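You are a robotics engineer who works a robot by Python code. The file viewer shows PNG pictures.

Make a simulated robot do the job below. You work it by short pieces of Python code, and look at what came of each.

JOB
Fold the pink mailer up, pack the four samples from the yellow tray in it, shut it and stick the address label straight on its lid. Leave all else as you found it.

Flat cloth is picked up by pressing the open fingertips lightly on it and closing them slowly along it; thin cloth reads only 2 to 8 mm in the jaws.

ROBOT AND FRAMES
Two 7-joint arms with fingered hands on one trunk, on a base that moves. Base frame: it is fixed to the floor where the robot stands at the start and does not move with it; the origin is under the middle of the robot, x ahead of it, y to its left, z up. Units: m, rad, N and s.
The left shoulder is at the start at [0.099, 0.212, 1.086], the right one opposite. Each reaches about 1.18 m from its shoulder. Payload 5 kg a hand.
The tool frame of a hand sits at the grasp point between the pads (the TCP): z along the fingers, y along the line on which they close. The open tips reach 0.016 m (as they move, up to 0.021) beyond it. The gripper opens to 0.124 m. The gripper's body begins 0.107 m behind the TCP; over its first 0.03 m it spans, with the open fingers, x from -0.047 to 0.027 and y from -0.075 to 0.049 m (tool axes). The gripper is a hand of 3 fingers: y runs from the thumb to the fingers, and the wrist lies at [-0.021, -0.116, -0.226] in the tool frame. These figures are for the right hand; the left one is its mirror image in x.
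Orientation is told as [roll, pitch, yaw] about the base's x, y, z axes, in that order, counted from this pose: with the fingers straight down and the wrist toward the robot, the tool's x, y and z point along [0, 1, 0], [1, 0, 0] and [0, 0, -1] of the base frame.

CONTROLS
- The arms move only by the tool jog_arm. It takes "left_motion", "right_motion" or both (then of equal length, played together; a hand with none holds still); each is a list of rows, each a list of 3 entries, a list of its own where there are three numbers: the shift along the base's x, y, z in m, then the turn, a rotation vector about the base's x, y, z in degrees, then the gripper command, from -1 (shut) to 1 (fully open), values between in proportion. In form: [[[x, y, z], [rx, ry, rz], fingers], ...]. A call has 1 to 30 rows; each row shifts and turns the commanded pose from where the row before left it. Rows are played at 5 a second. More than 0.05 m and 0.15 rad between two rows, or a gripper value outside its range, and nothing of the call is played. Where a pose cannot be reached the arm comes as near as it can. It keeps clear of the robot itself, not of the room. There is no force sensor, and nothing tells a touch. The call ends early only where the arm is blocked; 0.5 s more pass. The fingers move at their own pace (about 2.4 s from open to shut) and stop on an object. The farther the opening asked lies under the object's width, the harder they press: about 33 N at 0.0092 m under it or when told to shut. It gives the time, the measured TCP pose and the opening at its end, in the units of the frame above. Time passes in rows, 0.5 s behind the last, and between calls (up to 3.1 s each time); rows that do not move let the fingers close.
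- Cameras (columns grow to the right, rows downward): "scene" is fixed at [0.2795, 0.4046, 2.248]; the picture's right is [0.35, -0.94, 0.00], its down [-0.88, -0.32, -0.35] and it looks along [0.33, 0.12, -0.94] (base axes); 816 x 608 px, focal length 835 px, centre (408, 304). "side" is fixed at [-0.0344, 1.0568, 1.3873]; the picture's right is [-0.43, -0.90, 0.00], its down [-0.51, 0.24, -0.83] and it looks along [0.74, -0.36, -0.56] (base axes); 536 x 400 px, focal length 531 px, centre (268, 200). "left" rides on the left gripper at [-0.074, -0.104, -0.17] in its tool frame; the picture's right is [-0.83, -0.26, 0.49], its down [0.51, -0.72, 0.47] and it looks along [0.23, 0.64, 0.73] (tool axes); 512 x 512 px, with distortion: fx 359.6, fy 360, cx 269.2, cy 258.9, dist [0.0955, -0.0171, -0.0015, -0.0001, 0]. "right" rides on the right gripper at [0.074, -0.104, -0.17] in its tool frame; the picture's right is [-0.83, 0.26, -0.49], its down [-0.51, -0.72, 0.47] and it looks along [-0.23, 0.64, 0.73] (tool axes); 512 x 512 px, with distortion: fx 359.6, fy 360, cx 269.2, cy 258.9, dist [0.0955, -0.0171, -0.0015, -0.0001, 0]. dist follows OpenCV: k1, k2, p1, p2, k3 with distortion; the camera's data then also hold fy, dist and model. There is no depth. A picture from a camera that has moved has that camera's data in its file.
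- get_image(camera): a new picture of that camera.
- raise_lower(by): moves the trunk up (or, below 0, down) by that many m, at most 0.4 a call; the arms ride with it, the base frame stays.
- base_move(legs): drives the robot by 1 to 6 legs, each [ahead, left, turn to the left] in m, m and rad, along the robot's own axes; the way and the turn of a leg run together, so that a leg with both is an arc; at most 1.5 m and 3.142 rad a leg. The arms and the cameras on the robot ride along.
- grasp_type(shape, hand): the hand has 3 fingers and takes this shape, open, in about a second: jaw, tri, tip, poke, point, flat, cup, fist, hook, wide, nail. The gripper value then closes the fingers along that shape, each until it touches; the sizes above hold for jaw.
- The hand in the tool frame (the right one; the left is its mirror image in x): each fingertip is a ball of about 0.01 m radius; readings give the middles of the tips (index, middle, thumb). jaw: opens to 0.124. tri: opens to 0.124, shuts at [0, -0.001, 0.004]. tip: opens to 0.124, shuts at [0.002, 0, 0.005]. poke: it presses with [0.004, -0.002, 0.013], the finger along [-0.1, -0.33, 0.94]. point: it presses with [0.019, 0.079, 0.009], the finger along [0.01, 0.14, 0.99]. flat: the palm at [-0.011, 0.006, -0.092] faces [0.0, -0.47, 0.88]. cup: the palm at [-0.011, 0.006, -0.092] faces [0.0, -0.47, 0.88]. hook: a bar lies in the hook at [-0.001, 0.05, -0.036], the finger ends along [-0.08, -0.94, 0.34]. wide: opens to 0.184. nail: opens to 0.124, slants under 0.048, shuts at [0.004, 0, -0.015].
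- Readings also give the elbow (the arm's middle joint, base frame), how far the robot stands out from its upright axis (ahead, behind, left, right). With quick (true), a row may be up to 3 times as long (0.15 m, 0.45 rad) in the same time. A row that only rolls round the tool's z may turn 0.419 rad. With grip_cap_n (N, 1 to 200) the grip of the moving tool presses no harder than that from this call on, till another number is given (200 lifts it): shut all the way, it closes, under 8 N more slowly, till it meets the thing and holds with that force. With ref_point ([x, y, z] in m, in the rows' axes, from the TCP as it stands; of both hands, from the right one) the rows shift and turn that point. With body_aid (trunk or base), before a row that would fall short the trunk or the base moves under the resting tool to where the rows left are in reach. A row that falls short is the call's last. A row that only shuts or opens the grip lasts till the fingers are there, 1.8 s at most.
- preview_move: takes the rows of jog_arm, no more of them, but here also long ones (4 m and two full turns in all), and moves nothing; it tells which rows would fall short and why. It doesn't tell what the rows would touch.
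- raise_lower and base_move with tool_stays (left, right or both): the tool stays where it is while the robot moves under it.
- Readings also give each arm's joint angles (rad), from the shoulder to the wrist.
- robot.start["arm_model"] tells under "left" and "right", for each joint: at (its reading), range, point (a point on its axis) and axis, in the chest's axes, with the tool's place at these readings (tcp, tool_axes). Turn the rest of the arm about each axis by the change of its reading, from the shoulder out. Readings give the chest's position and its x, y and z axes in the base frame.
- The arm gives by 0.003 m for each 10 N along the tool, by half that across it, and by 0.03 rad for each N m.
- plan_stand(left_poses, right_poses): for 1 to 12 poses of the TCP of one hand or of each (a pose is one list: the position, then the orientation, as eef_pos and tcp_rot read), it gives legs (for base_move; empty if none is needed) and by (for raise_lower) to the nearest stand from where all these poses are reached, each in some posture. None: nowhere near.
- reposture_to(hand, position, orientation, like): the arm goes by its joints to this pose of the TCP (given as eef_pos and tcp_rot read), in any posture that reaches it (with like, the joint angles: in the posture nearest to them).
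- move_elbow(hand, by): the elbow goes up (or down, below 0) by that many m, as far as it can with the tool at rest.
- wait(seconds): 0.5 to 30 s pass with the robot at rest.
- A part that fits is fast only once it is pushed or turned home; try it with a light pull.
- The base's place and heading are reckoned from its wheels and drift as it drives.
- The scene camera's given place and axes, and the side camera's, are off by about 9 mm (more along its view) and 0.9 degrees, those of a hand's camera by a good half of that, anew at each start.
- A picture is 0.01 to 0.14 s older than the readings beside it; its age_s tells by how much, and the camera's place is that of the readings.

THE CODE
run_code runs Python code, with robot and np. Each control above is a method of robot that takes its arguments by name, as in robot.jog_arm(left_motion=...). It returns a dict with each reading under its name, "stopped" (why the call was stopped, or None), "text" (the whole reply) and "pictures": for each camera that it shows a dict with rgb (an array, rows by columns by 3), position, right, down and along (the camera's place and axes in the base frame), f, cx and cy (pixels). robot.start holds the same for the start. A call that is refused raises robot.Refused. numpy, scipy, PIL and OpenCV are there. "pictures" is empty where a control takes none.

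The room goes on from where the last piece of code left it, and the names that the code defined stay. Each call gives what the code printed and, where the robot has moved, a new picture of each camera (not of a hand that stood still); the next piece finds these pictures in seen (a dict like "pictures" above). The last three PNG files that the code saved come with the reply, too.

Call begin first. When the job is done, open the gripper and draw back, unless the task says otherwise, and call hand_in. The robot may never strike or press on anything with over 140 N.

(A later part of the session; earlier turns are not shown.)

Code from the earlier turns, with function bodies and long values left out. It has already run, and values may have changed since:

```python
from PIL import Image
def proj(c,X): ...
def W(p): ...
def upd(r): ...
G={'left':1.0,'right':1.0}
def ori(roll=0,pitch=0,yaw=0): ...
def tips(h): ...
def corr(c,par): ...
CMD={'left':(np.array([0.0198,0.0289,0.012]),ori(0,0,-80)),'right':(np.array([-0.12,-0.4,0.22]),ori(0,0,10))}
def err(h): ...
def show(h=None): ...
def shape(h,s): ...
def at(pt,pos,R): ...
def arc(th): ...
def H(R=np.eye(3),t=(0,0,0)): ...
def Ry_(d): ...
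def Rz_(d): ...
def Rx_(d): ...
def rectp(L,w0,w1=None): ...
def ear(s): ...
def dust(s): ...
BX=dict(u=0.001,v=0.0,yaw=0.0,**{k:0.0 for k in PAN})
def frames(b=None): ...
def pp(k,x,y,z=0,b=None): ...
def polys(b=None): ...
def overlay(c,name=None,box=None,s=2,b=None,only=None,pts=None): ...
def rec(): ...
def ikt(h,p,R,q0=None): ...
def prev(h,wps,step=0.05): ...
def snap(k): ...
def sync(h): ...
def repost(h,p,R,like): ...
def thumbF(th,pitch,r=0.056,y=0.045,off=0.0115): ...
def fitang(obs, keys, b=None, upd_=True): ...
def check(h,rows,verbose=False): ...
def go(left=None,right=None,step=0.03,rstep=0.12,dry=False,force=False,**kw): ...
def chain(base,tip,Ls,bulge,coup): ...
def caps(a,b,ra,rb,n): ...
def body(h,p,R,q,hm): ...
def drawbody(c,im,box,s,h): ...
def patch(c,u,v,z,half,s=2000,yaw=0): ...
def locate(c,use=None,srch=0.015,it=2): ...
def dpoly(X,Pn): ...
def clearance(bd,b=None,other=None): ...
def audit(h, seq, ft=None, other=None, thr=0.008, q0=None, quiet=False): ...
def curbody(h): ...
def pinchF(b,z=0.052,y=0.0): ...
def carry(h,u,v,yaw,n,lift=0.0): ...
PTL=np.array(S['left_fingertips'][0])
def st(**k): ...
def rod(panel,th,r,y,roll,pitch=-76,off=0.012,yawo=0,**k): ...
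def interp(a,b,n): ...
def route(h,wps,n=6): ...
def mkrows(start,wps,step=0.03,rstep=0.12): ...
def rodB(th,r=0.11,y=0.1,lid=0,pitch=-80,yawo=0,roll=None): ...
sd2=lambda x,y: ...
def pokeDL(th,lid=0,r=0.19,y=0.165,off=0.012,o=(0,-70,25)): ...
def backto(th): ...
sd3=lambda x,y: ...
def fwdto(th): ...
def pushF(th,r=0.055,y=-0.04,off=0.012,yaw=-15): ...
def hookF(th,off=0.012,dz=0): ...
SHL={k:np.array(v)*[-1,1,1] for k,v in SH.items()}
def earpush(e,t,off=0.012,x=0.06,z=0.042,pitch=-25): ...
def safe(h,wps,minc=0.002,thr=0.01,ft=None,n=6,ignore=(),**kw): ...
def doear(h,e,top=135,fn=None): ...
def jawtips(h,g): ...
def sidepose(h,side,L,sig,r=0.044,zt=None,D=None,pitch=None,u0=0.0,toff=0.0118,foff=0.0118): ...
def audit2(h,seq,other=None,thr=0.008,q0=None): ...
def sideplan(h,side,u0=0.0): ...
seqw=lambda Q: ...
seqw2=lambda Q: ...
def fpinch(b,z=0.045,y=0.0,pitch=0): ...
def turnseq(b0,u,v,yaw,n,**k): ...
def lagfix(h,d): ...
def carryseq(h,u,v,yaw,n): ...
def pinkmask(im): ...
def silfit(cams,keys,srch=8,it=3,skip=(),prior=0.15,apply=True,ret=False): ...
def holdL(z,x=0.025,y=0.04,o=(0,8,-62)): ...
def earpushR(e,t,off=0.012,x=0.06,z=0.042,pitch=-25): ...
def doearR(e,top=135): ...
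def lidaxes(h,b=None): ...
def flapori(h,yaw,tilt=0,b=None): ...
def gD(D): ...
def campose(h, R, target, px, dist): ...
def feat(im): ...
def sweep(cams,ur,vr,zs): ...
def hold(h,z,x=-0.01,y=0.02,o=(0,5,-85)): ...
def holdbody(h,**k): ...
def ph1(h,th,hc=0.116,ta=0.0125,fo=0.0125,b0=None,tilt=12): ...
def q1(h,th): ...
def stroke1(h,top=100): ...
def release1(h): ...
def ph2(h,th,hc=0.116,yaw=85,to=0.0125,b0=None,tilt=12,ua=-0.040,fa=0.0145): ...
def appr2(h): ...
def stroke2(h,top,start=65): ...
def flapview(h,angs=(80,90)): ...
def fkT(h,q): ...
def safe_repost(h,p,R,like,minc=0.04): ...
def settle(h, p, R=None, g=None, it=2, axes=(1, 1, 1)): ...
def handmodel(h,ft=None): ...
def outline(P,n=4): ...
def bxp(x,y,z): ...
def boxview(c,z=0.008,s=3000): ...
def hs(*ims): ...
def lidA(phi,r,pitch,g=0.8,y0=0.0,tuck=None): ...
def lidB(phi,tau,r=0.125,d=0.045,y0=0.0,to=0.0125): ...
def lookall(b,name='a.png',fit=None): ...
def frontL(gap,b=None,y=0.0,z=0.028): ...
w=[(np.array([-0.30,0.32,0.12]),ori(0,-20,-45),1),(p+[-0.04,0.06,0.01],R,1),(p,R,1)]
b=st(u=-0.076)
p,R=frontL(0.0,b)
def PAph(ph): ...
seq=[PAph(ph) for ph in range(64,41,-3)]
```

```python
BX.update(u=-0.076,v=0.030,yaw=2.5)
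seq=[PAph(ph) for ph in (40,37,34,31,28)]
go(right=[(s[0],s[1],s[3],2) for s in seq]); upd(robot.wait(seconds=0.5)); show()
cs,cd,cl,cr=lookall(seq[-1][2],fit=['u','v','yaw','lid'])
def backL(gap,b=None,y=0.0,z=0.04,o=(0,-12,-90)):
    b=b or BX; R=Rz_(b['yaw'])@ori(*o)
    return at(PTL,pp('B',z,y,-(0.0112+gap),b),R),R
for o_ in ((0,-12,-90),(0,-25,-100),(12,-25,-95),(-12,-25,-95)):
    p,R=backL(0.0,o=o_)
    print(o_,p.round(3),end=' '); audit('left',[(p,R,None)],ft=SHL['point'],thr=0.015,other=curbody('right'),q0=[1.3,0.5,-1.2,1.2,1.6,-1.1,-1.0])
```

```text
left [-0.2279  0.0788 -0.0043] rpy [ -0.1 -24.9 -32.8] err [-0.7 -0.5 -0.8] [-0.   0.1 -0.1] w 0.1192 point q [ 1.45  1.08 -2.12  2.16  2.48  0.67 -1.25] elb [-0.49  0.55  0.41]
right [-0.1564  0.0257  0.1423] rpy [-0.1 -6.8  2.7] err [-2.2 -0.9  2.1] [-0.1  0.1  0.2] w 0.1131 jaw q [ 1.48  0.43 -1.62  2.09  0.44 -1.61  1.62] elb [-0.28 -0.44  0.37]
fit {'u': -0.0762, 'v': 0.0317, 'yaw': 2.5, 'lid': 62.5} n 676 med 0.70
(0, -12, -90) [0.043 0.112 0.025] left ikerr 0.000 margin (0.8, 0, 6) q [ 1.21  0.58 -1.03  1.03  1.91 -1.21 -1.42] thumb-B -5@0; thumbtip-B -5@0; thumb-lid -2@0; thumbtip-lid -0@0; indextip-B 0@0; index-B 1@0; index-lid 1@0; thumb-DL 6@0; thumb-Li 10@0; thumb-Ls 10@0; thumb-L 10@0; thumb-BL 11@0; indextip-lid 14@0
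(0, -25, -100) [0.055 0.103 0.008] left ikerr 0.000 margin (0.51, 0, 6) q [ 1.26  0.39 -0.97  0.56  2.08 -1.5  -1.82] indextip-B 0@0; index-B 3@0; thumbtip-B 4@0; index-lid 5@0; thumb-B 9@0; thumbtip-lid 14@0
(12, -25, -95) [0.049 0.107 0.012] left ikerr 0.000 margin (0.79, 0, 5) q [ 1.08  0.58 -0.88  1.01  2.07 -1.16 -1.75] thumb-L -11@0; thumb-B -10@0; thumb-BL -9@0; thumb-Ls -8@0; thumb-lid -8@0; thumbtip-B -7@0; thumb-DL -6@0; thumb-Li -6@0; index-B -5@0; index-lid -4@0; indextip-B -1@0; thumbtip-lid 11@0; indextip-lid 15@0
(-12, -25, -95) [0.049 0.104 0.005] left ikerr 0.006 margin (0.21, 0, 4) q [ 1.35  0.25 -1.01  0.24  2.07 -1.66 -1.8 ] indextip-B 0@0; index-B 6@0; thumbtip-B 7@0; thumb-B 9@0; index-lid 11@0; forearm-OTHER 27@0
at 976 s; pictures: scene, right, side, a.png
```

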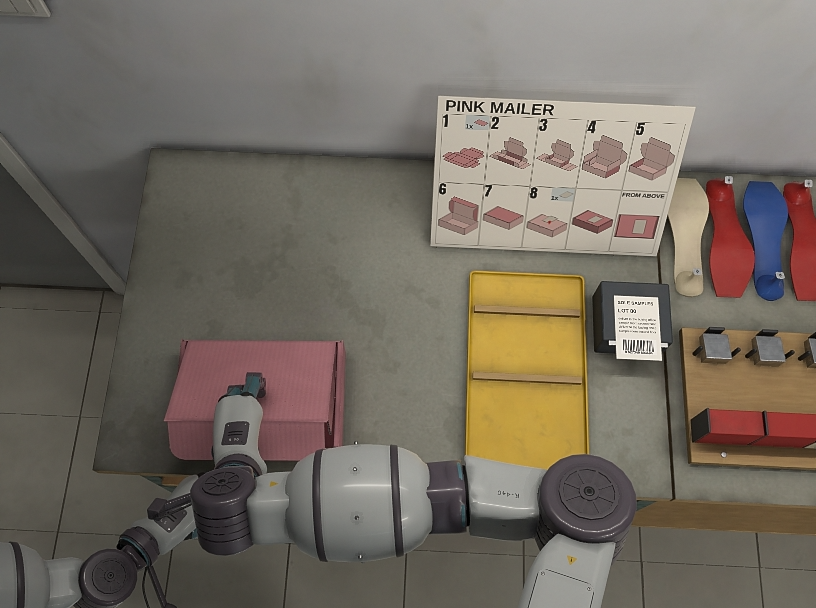

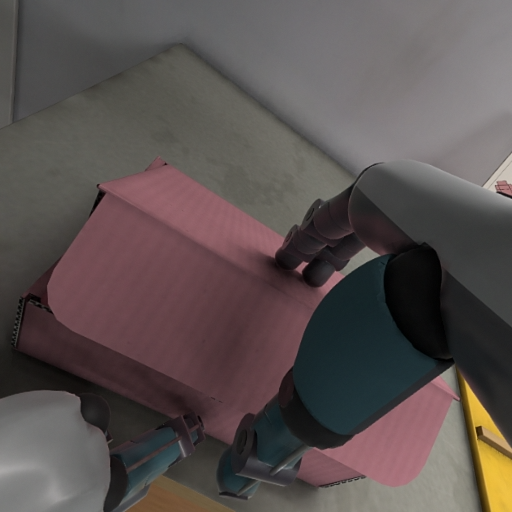

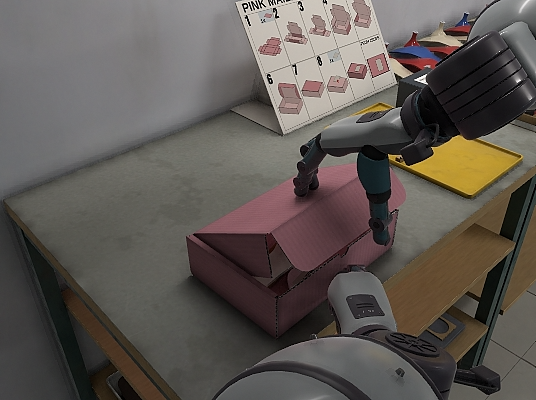

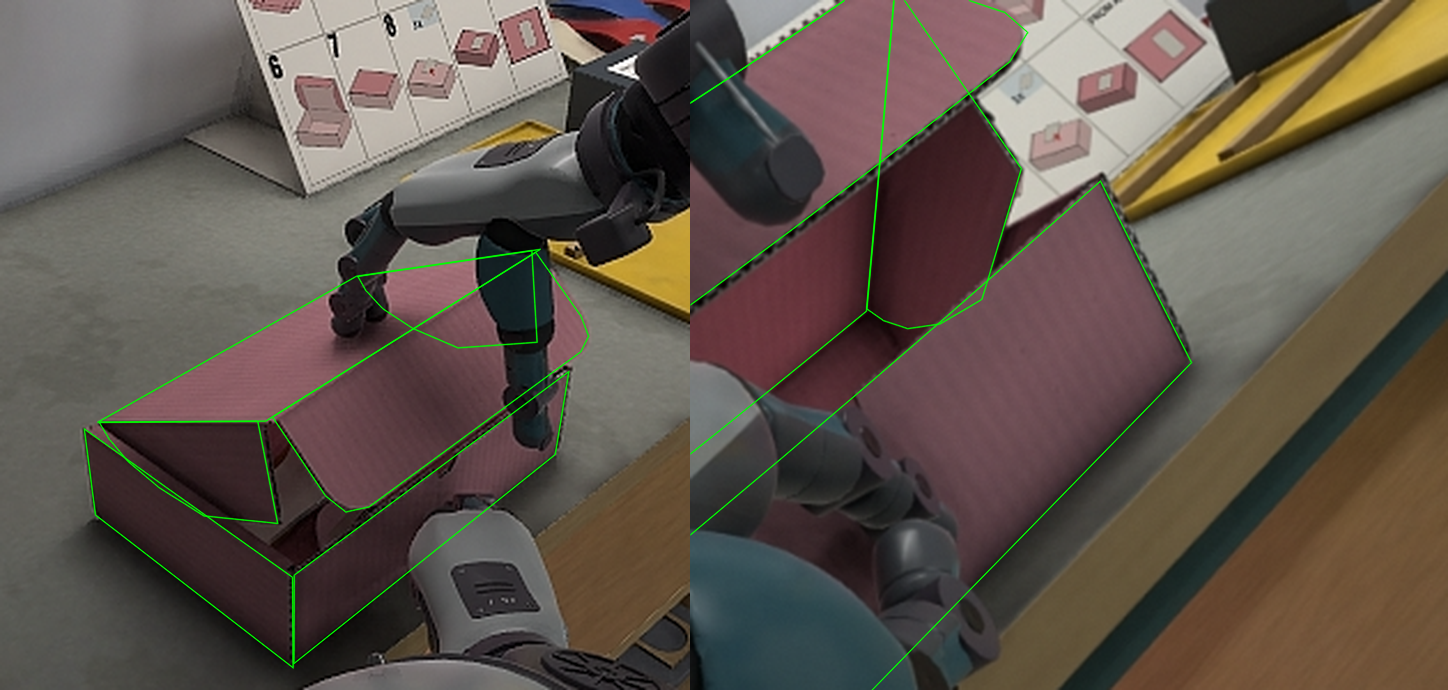

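```python
BX.update(v=0.0305)
p,R=CMD['left']
w=[(p+[-0.04,0.04,0.01],R,1),(np.array([-0.22,0.30,0.06]),ori(0,-20,-50),1),(np.array([-0.12,0.36,0.14]),ori(0,-8,-70),1)]
audit('left',route('left',w),ft=SHL['point'],thr=0.03,other=curbody('right'))
def backJ(gap,b=None,y=0.0,z=0.05,o=(-8,0,-90),g=0.4):
    b=b or BX; R=Rz_(b['yaw'])@ori(*o); hg=0.01+0.031*(g+1)
    return at([-0.008,0,0.0045],pp('B',z,y,-(0.0112+gap),b),R),R,g
for o_ in ((0,0,-90),(-8,0,-90),(-8,0,-94)):
    p,R,g=backJ(0,o=o_); print(o_,p.round(3),end=' '); audit('left',[(p,R,None)],ft=jawtips('left',g),thr=0.015,other=curbody('right'),q0=[1.3,0.5,-1.2,1.2,1.6,-1.1,-1.0])
p,R,g=backJ(0.02)
prev('left',w+[(p+[0,0.2,0.06],R,g),(p+[0,0,0.06],R,g),(p,R,g)])
```

```text
left ikerr 0.000 margin (0.29, 5, 4) q [ 0.9   1.21 -0.74  1.6   1.99 -1.11 -1.16] indextip-F 6@0; index-F 14@0; indextip-L 16@9; indextip-FL 19@9; indextip-table 20@0; indextip-Ls 20@9; indextip-Li 22@8; indextip-base 22@0; middle-tuck 23@0; index-L 23@8; index-FL 25@8; palm-tuck 26@0; index-Ls 27@8; index-Li 27@8; index-tuck 29@7; index-OTHER 40@0; palm-OTHER 48@0
(0, 0, -90) [0.036 0.035 0.055] left ikerr 0.000 margin (0.84, 0, 6) q [ 1.31  0.53 -1.17  1.2   1.68 -1.17 -1.09] index-B -2@0; index-lid -2@0; indextip-B -1@0; thumb-lid 4@0; thumb-B 4@0; indextip-lid 5@0; thumbtip-B 6@0; thumbtip-lid 8@0
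(-8, 0, -90) [0.036 0.035 0.054] left ikerr 0.000 margin (0.72, 0, 6) q [ 1.34  0.47 -1.17  1.04  1.76 -1.29 -1.11] indextip-B -0@0; index-B 1@0; index-lid 1@0; indextip-lid 6@0; thumb-lid 7@0; thumb-B 7@0; thumbtip-B 8@0; thumbtip-lid 10@0
(-8, 0, -94) [0.036 0.035 0.054] left ikerr 0.000 margin (0.67, 0, 6) q [ 1.35  0.45 -1.18  1.01  1.77 -1.33 -1.18] indextip-B -4@0; index-B -3@0; index-lid -3@0; indextip-lid 3@0; thumbtip-B 12@0; thumb-lid 12@0; thumb-B 12@0; thumbtip-lid 14@0
every row is in reach
at 976 s; pictures: scene, side
```

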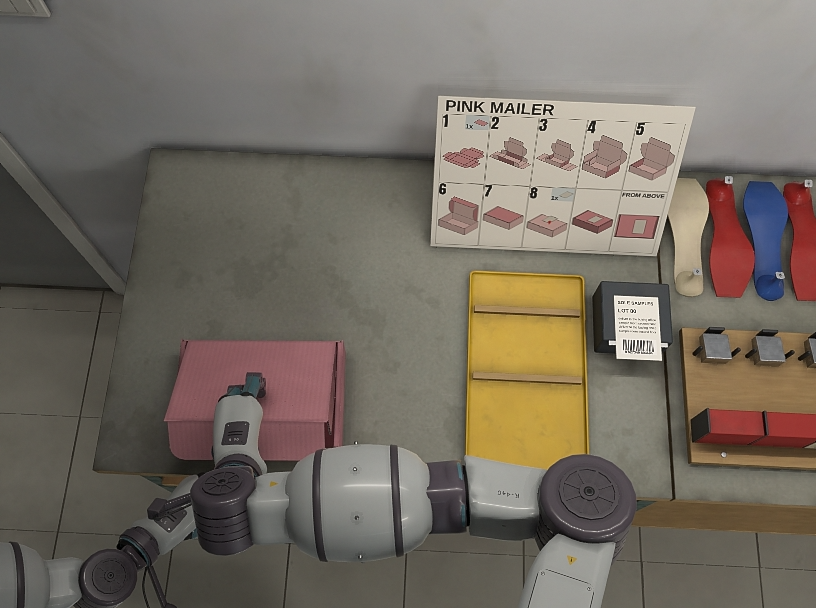

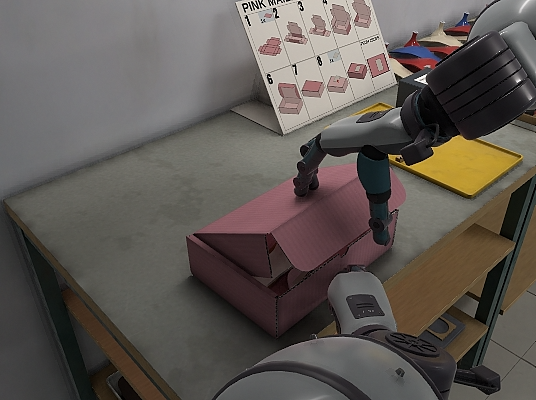

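```python
def backJ(gap,b=None,y=0.0,z=0.026,o=(-8,0,-86),g=0.4):
    b=b or BX; R=Rz_(b['yaw'])@ori(*o)
    return at([-0.004,0,0.0045],pp('B',z,y,-(0.0112+gap),b),R),R,g
go(left=w,force=True); show('left')
shape('left','jaw')
p,R,g=backJ(0.025)
safe('left',[(p+[0,0.22,0.09],R,g),(p+[0,0.0,0.07],R,g),(p,R,g)],ft=jawtips('left',g),thr=0.02)
audit('left',[backJ(0.0)[:2]+(None,)],ft=jawtips('left',g),other=curbody('right'),thr=0.015)
cs,cd,cl,cr=lookall(BX,fit=['u','v','yaw','B','lid','tuck']); show()
```

```text
left [-0.1195  0.3602  0.1404] rpy [ -0.3  -8.1 -70.2] err [0.5 0.2 0.4] [-0.2  0.2 -0.3] w 0.1192 point q [ 2.05  1.24 -2.25  1.6  -0.59  0.81  1.66] elb [-0.54  0.59  0.54]
left ikerr 0.000 margin (0.33, 0, 3) q [ 1.75  0.39 -2.16  0.94 -0.45  0.92  1.74] middletip-table 13@17; indextip-table 16@17; thumbtip-table 17@17
left ikerr 0.000 margin (0.47, 0, 3) q [ 1.74  0.46 -2.09  1.07 -0.56  0.87  1.82] thumb-B -2@0; indextip-B -0@0; thumb-lid -0@0; thumbtip-B 0@0; index-B 1@0; index-lid 3@0; middletip-table 14@0
fit {'u': -0.0741, 'v': 0.0317, 'yaw': 2.4, 'B': 88.8, 'lid': 63.1, 'tuck': 63.6} n 641 med 0.87
left [0.0554 0.0377 0.0303] rpy [ -8.1   0.1 -83.5] err [-0.9  1.2  0.5] [0.  0.1 0.1] w 0.0886 jaw q [ 1.72  0.41 -2.07  0.94 -0.55  0.94  1.78] elb [-0.27  0.31  0.45]
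right [-0.1558  0.0258  0.1401] rpy [-0.1 -6.6  2.7] err [-1.5 -0.7 -0.1] [-0.1  0.2  0.2] w 0.114 jaw q [ 1.49  0.43 -1.63  2.09  0.44 -1.6   1.63] elb [-0.28 -0.45  0.37]
at 986 s; pictures: scene, left, side, a.png
```

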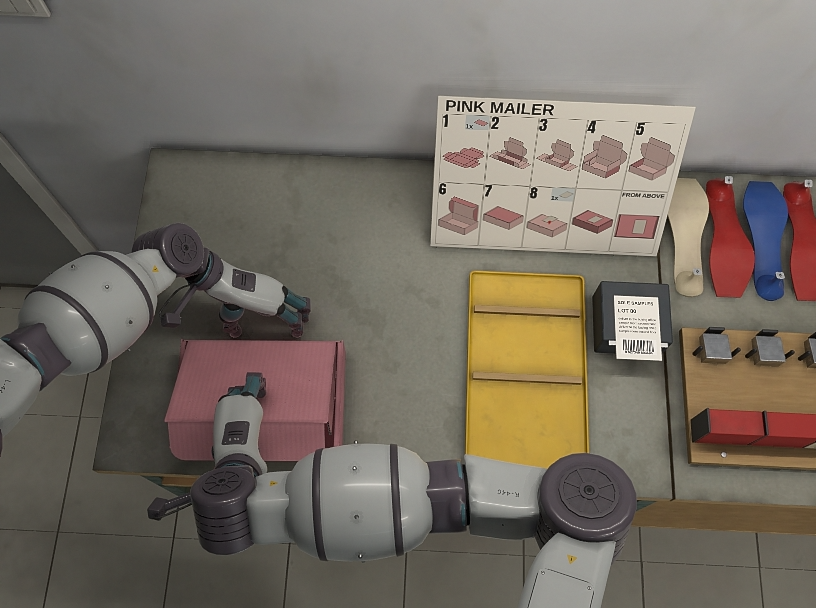

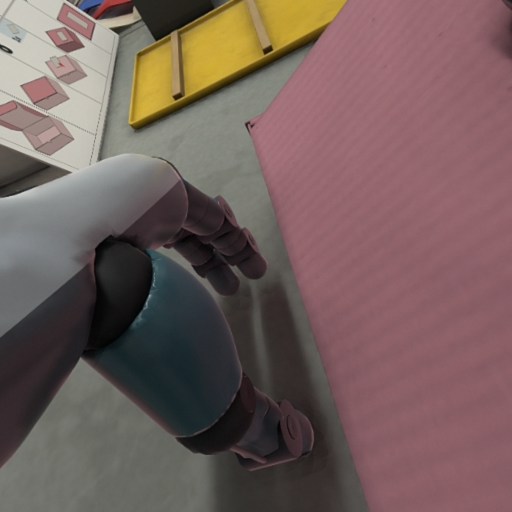

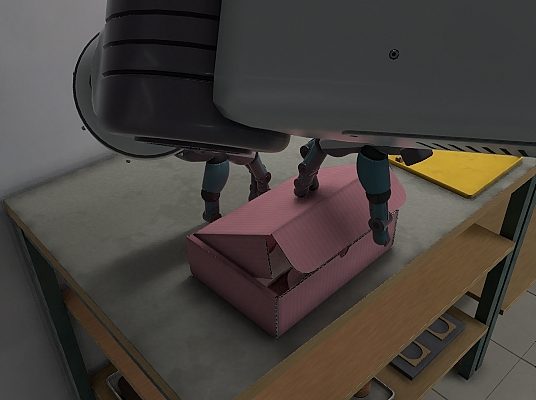

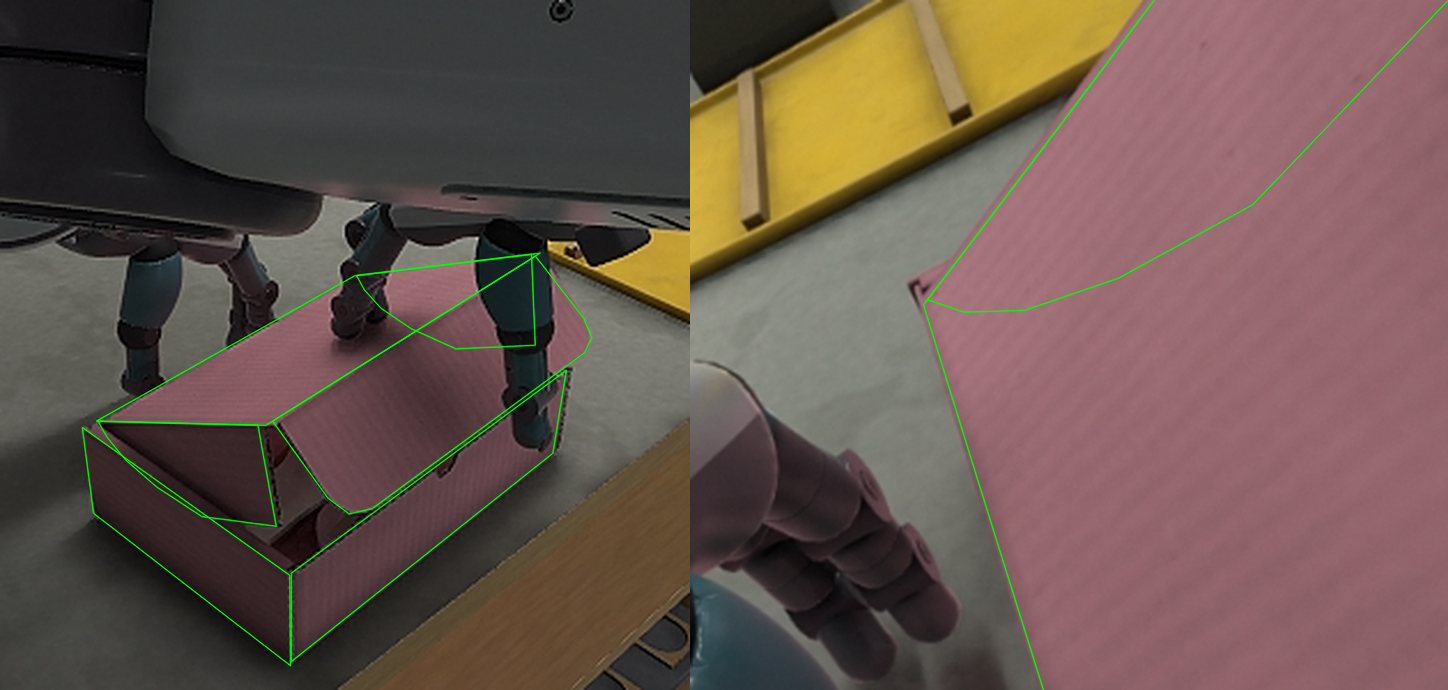

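```python
BX.update(u=-0.075,v=0.031,yaw=2.4,B=88.5,tuck=65)
p,R,g=backJ(0.001); go(left=[(p,R,g,4)])
phi=26.5
wp=[]
for g in (0.7,0.6,0.5,0.4,0.3):
    s=lidA(phi+(g-0.3)*3,0.125,-6.5,g=g); wp.append((s[0],s[1],g,2))
go(right=wp)
def qB(ph,ta,d):
    s=lidB(ph,ta,d=d); gq=round(s[3]/0.06)*0.06
    return s[0]+s[1]@[0,(s[3]-gq)*0.031,0],s[1],gq
go(right=[qB(phi,ta,0.045)+(2,) for ta in (70,77,84,91,98,104)]); upd(robot.wait(seconds=0.5)); show()
cs,cd,cl,cr=lookall(st(lid=180-BX['B']-phi,tuck=104))
Image.fromarray(hs(overlay(cr,None,s=1.6,only=[]),overlay(cd,None,(220,180,420,360),4.5,only=[]))).save('b.png')
```

```text
left [0.0332 0.0369 0.0293] rpy [ -8.    0.2 -83.5] err [-0.3  1.1 -1.2] [0.2 0.  0.1] w 0.0874 jaw q [ 1.75  0.45 -2.11  1.06 -0.54  0.87  1.81] elb [-0.27  0.33  0.47]
right [-0.1295  0.028   0.1306] rpy [  0.2 -19.9   2.5] err [-1.  -0.7  0.2] [0.2 0.2 0.2] w 0.0615 jaw q [ 1.46  0.42 -1.71  2.08  0.14 -1.61  1.7 ] elb [-0.28 -0.44  0.35]
at 993 s; pictures: scene, right, left, side, a.png, b.png
```

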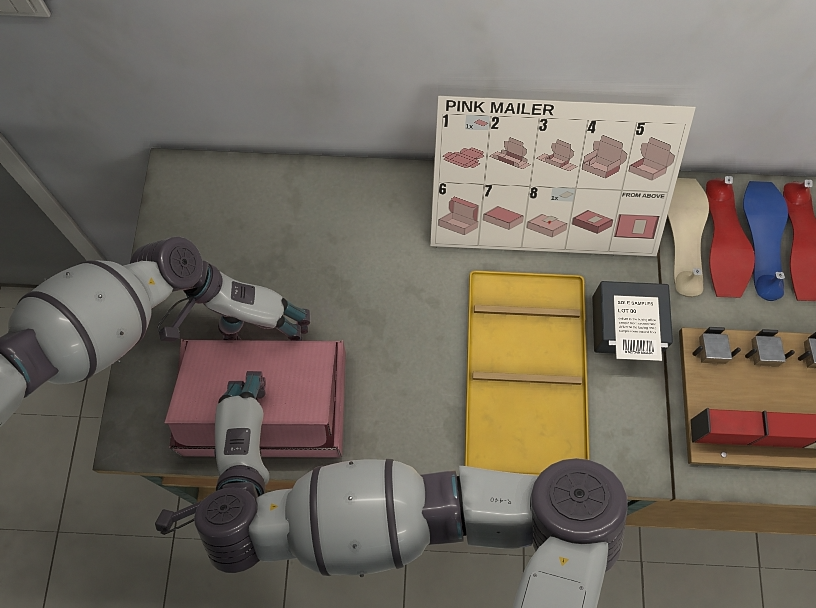

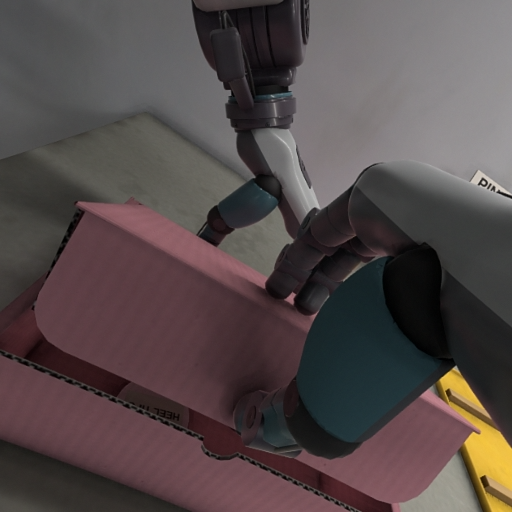

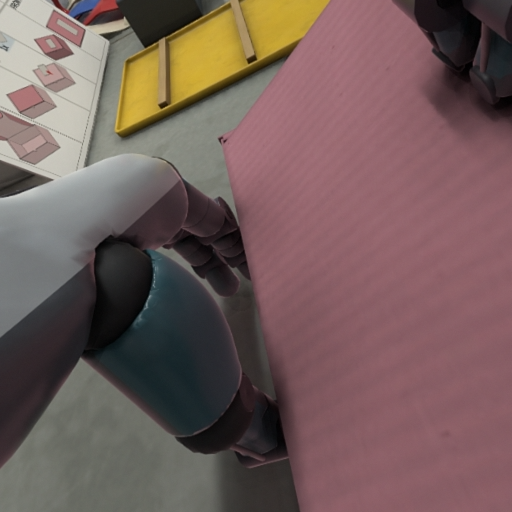

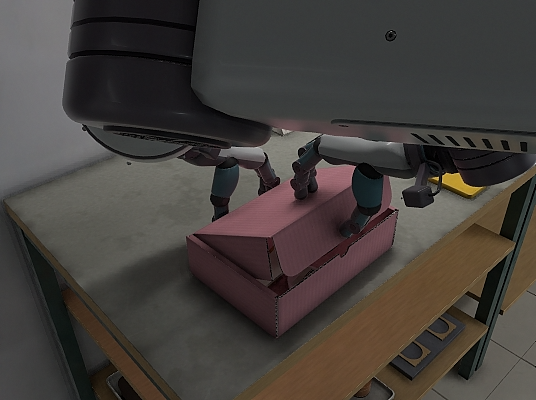

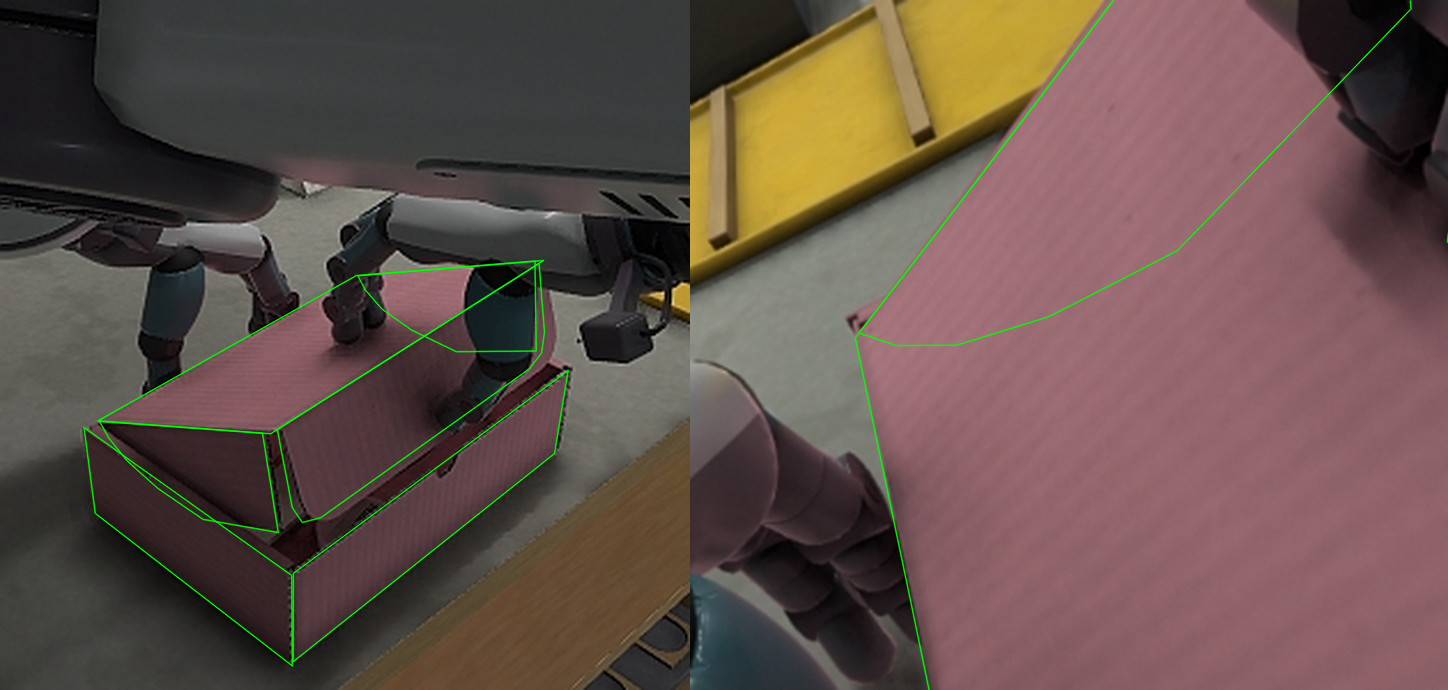

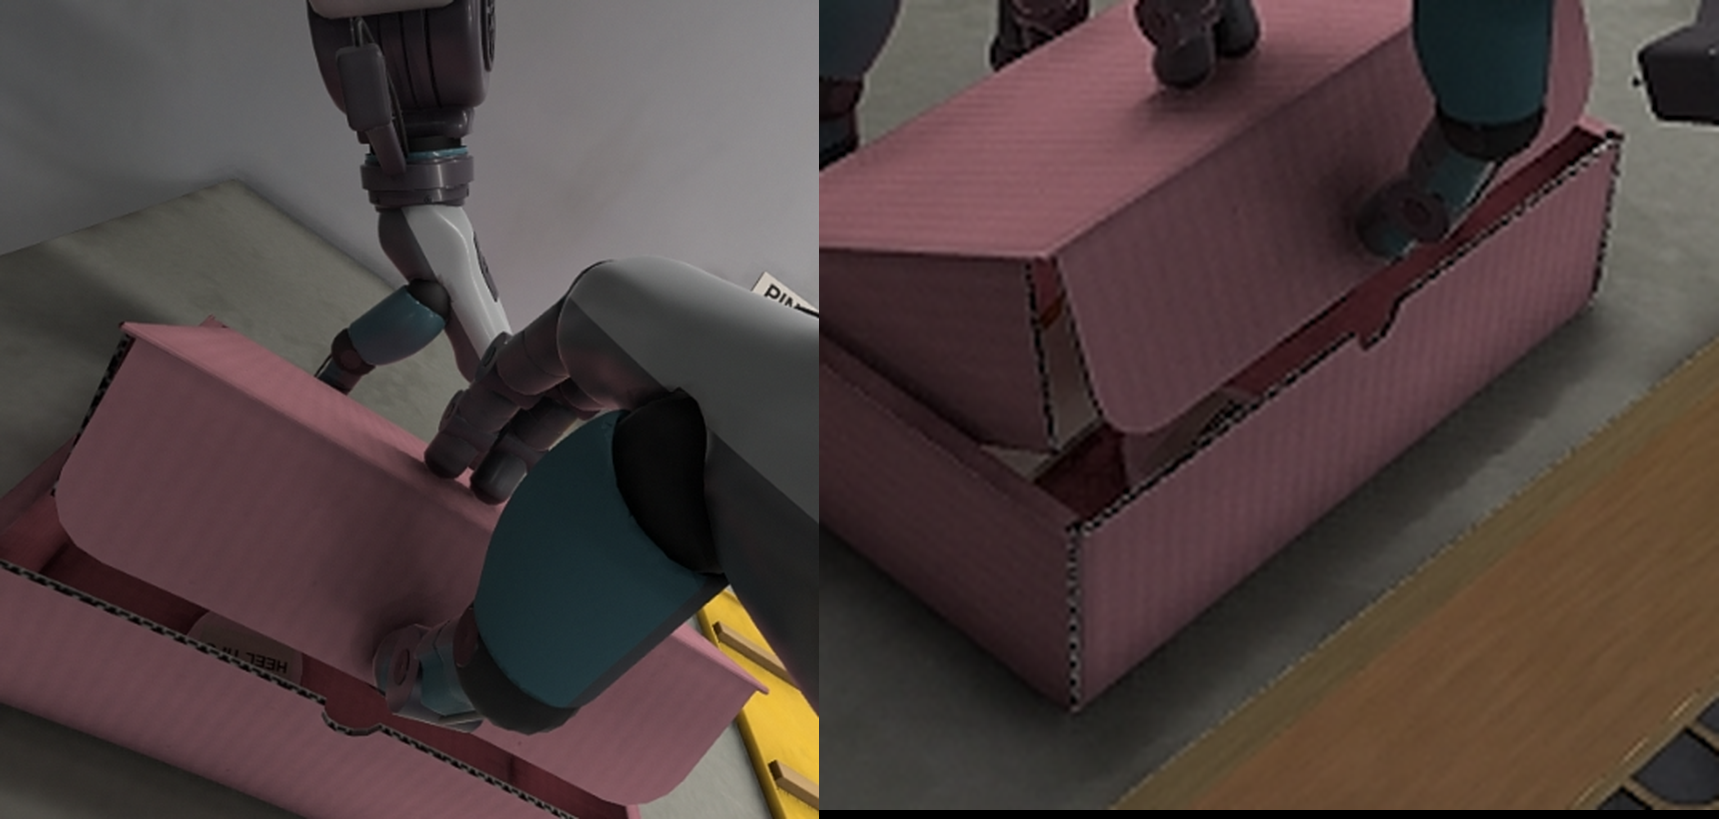

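```python
def edgefit(c,pts,fn,vals):
    # pts: picture points on an edge; fn(val)->(A,B) ends of the edge
    out=[]
    for v in vals:
        A_,B_=fn(v); uv=proj(c,W(np.linspace(A_,B_,200)))
        out.append(np.mean([np.linalg.norm(uv-np.array(p),axis=1).min() for p in pts]))
    i=int(np.argmin(out)); return round(float(vals[i]),2),round(out[i],2)
b=st(lid=180-BX['B']-phi)
tk=lambda t:(pp('tuck',0.068,-0.12,0,{**b,'tuck':t}),pp('tuck',0.068,0.12,0,{**b,'tuck':t}))
fk_=lambda t:(pp('F',0.073,-0.135,0,{**b,'F':t}),pp('F',0.073,0.135,0,{**b,'F':t}))
print('tuck',edgefit(cr,np.array([(100,566),(200,612),(300,657),(560,775)])/1.6,tk,np.arange(85,110,0.5)),edgefit(cd,(np.array([(1180,420),(1340,312),(1500,197)])-[819,0])/4.5+[220,180],tk,np.arange(85,110,0.5)))
print('F',edgefit(cr,np.array([(30,572),(200,648),(450,752),(560,800)])/1.6,fk_,np.arange(80,100,0.5)),edgefit(cd,(np.array([(1130,495),(1300,370),(1500,226)])-[819,0])/4.5+[220,180],fk_,np.arange(80,100,0.5)))
print(tips('right'), pp('lid',0.125,0,-0.0118,b))
for t in (96,98,100,104): print(t,(Rz_(BX['yaw']).T@(pp('tuck',0.068,0,0,{**b,'tuck':t})-[BX['u'],BX['v'],0])).round(4))
```

```text
tuck (97.0, np.float64(1.52)) (90.5, np.float64(0.64))
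F (91.5, np.float64(3.2)) (89.0, np.float64(0.41))
[[-0.0907  0.0379  0.1396]
 [-0.0886  0.0159  0.1399]
 [-0.1681  0.0261  0.1135]] [-0.0885  0.0304  0.1403]
96 [-0.0909  0.      0.0902]
98 [-0.0887 -0.      0.0894]
100 [-0.0864  0.      0.0886]
104 [-0.0818 -0.      0.0875]
at 993 s; pictures: none, as the robot has not moved
```

```python
def qB(ph,ta,d,to=0.0065):
    s=lidB(ph,ta,d=d,to=to); gq=round(s[3]/0.06)*0.06
    return s[0]+s[1]@[0,(s[3]-gq)*0.031,0],s[1],gq
phi=25
print(qB(phi,104,0.045)[2],G['right'])
go(right=[qB(26,100,0.045)+(2,),qB(phi,104.5,0.045)+(3,)]); upd(robot.wait(seconds=0.5)); show(); print(tips('right'))
cs,cd,cl,cr=snap('scene'),snap('side'),snap('left'),snap('right')
b=st(lid=180-BX['B']-phi,tuck=104)
Image.fromarray(hs(overlay(cr,None,s=1.6,only=['tuck','F'],b=b),overlay(cd,None,(220,180,420,360),4.5,only=['tuck','F'],b=b))).save('b.png')
```

```text
-0.12 0.0
left [0.0331 0.0371 0.0295] rpy [ -8.    0.2 -83.5] err [-0.5  1.2 -1. ] [0.2 0.  0.1] w 0.0872 jaw q [ 1.75  0.45 -2.11  1.06 -0.54  0.87  1.8 ] elb [-0.27  0.32  0.47]
right [-0.1287  0.0285  0.1269] rpy [  0.2 -24.3   2.6] err [-2.7 -0.3  0.7] [0.2 0.  0.3] w 0.0558 jaw q [ 1.46  0.42 -1.75  2.08  0.05 -1.62  1.73] elb [-0.29 -0.44  0.35]
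[[-0.0951  0.038   0.1385]
 [-0.0921  0.0157  0.1377]
 [-0.1632  0.0273  0.1084]]
at 995 s; pictures: scene, right, side, b.png
```

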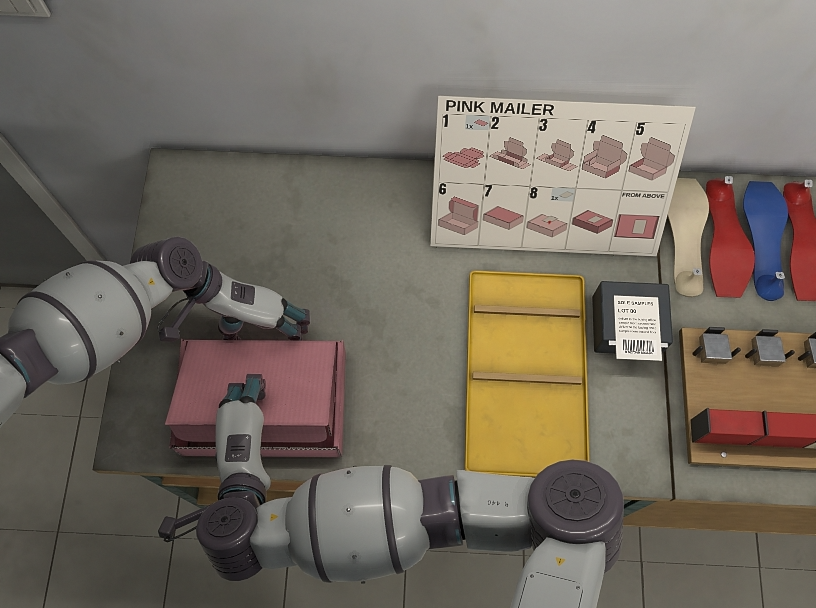

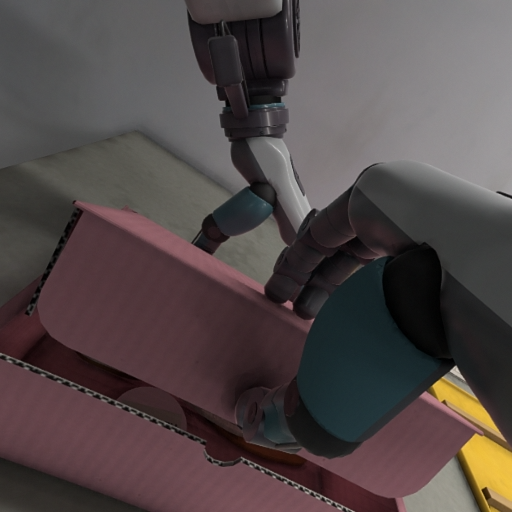

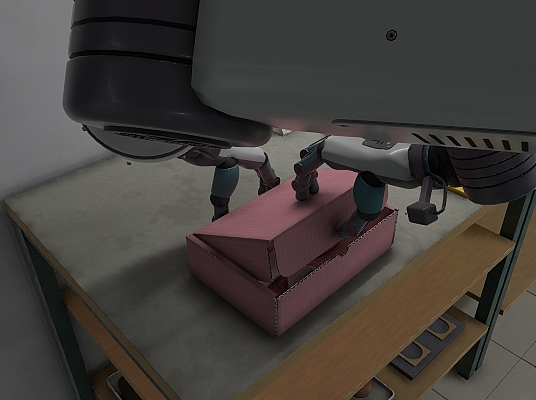

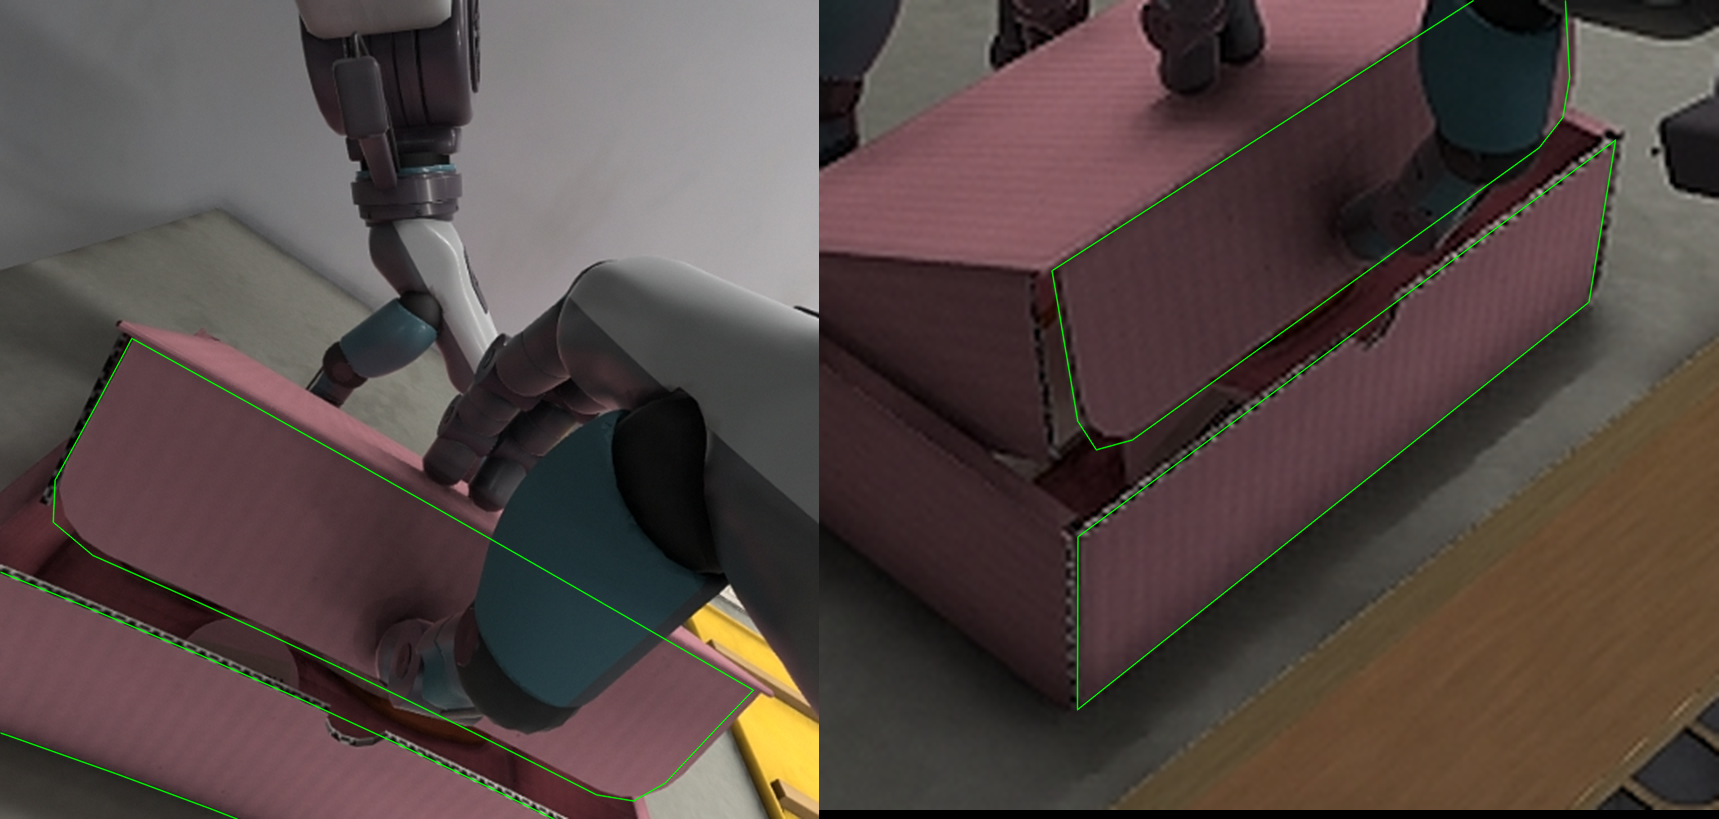

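```python
seq=[qB(23,104.5,0.042),qB(21,104.5,0.038),qB(19,104,0.034),qB(17,103,0.030)]
print([round(s[2],2) for s in seq])
go(right=[s+(2,) for s in seq]); upd(robot.wait(seconds=0.5)); show(); print(tips('right'))
cs,cd,cl,cr=snap('scene'),snap('side'),snap('left'),snap('right')
b=st(lid=180-BX['B']-17,tuck=103)
Image.fromarray(hs(overlay(cr,None,s=1.6,only=[],b=b),overlay(cd,None,(220,180,420,360),4.5,only=['tuck'],b=b))).save('b.png')
```

```text
[-0.12, -0.18, -0.18, -0.24]
left [0.033  0.037  0.0296] rpy [ -8.    0.2 -83.5] err [-0.5  1.1 -0.9] [0.2 0.  0.1] w 0.0873 jaw q [ 1.75  0.45 -2.11  1.06 -0.54  0.87  1.8 ] elb [-0.27  0.32  0.47]
right [-0.1319  0.0279  0.1145] rpy [  0.2 -21.7   2.4] err [-1.1 -0.8  0.8] [ 0.2 -0.3  0. ] w 0.0538 jaw q [ 1.44  0.42 -1.74  2.07  0.08 -1.6   1.72] elb [-0.29 -0.44  0.34]
[[-0.0986  0.0374  0.124 ]
 [-0.0963  0.0139  0.1249]
 [-0.1663  0.0263  0.097 ]]
at 997 s; pictures: scene, right, side, b.png
```

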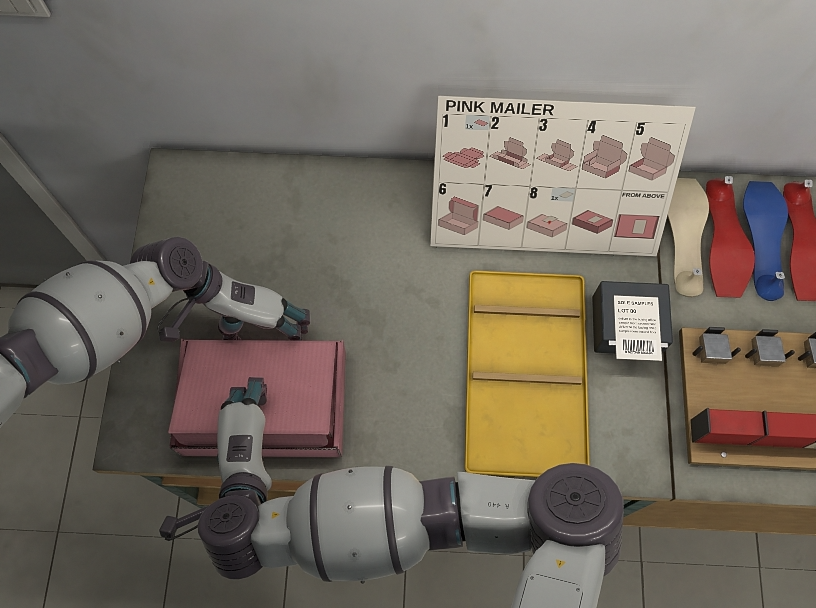

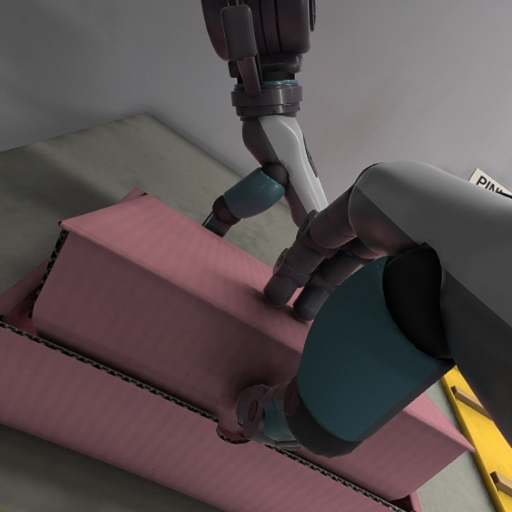

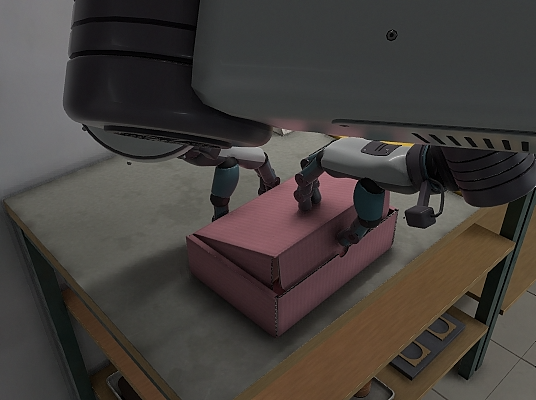

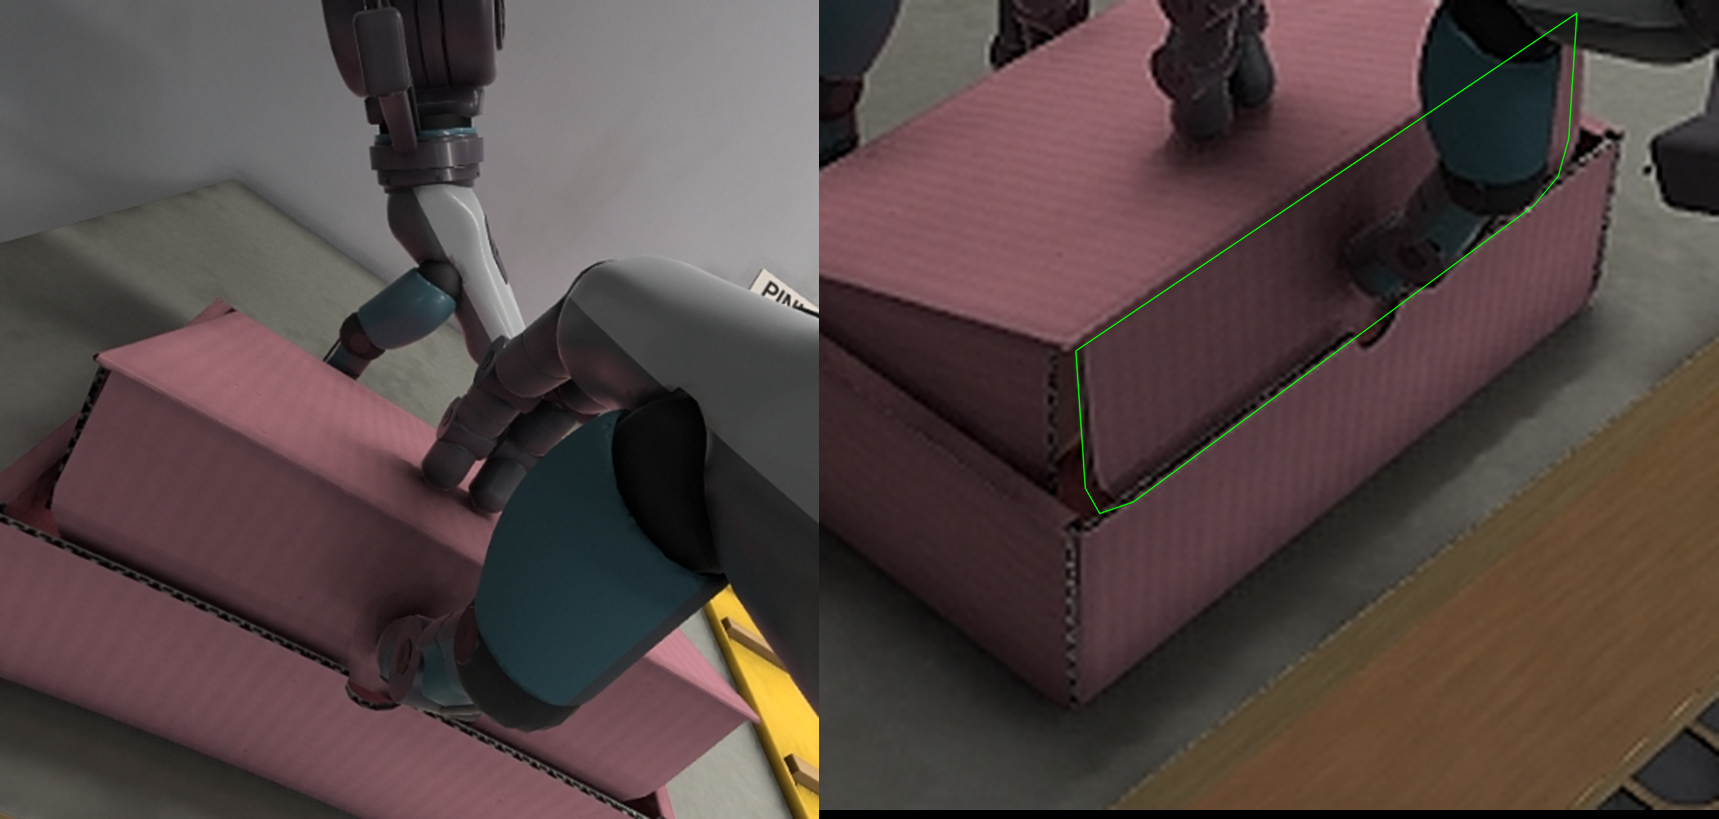

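```python
go(right=[qB(14.5,101,0.024)+(3,)])
wp=[]
for g,ph,pit in ((-0.1,14,-17),(0.05,13,-12),(0.2,11.5,-7),(0.35,10,-3),(0.5,8,0)):
    s=lidA(ph,0.13,pit,g=g); wp.append((s[0],s[1],g,2))
audit('right',[lidA(ph,0.135,0,g=0.5,tuck=90+ph*0.7)[:3] for ph in (8,4,0)],ft=jawtips('right',0.5),thr=0.012,other=curbody('left'))
go(right=wp); upd(robot.wait(seconds=0.5)); show('right')
c1=snap('side')
go(right=[lidA(ph,0.135,0,g=0.5)[:2]+(0.5,2) for ph in (6,4,2,0.5)]); upd(robot.wait(seconds=0.5)); show('right'); print(tips('right'))
cd,cr=snap('side'),snap('right')
Image.fromarray(hs(overlay(c1,None,(170,160,420,360),3.5,only=[]),overlay(cd,None,(170,160,420,360),3.5,only=[]))).save('b.png')
```

```text
right ikerr 0.000 margin (0.43, 0, 6) q [ 1.44  0.43 -1.64  2.04  0.5  -1.56  1.62] middletip-lid -0@2; indextip-lid 0@2
right [-0.1649  0.0261  0.1081] rpy [ 0.1 -0.5  2.7] err [ 0.5 -1.1 -0.1] [ 0.1 -0.5  0.3] w 0.0959 jaw q [ 1.45  0.43 -1.61  2.04  0.52 -1.57  1.6 ] elb [-0.29 -0.44  0.35]
right [-0.1729  0.0259  0.0918] rpy [ 0.1 -0.1  2.7] err [ 0.3 -1.   0.4] [ 0.1 -0.1  0.3] w 0.0933 jaw q [ 1.44  0.43 -1.63  2.04  0.5  -1.56  1.62] elb [-0.29 -0.44  0.35]
[[-0.1176  0.0357  0.0871]
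 [-0.1158  0.0121  0.0872]
 [-0.2298  0.0231  0.0873]]
at 1004 s; pictures: scene, right, side, b.png
```

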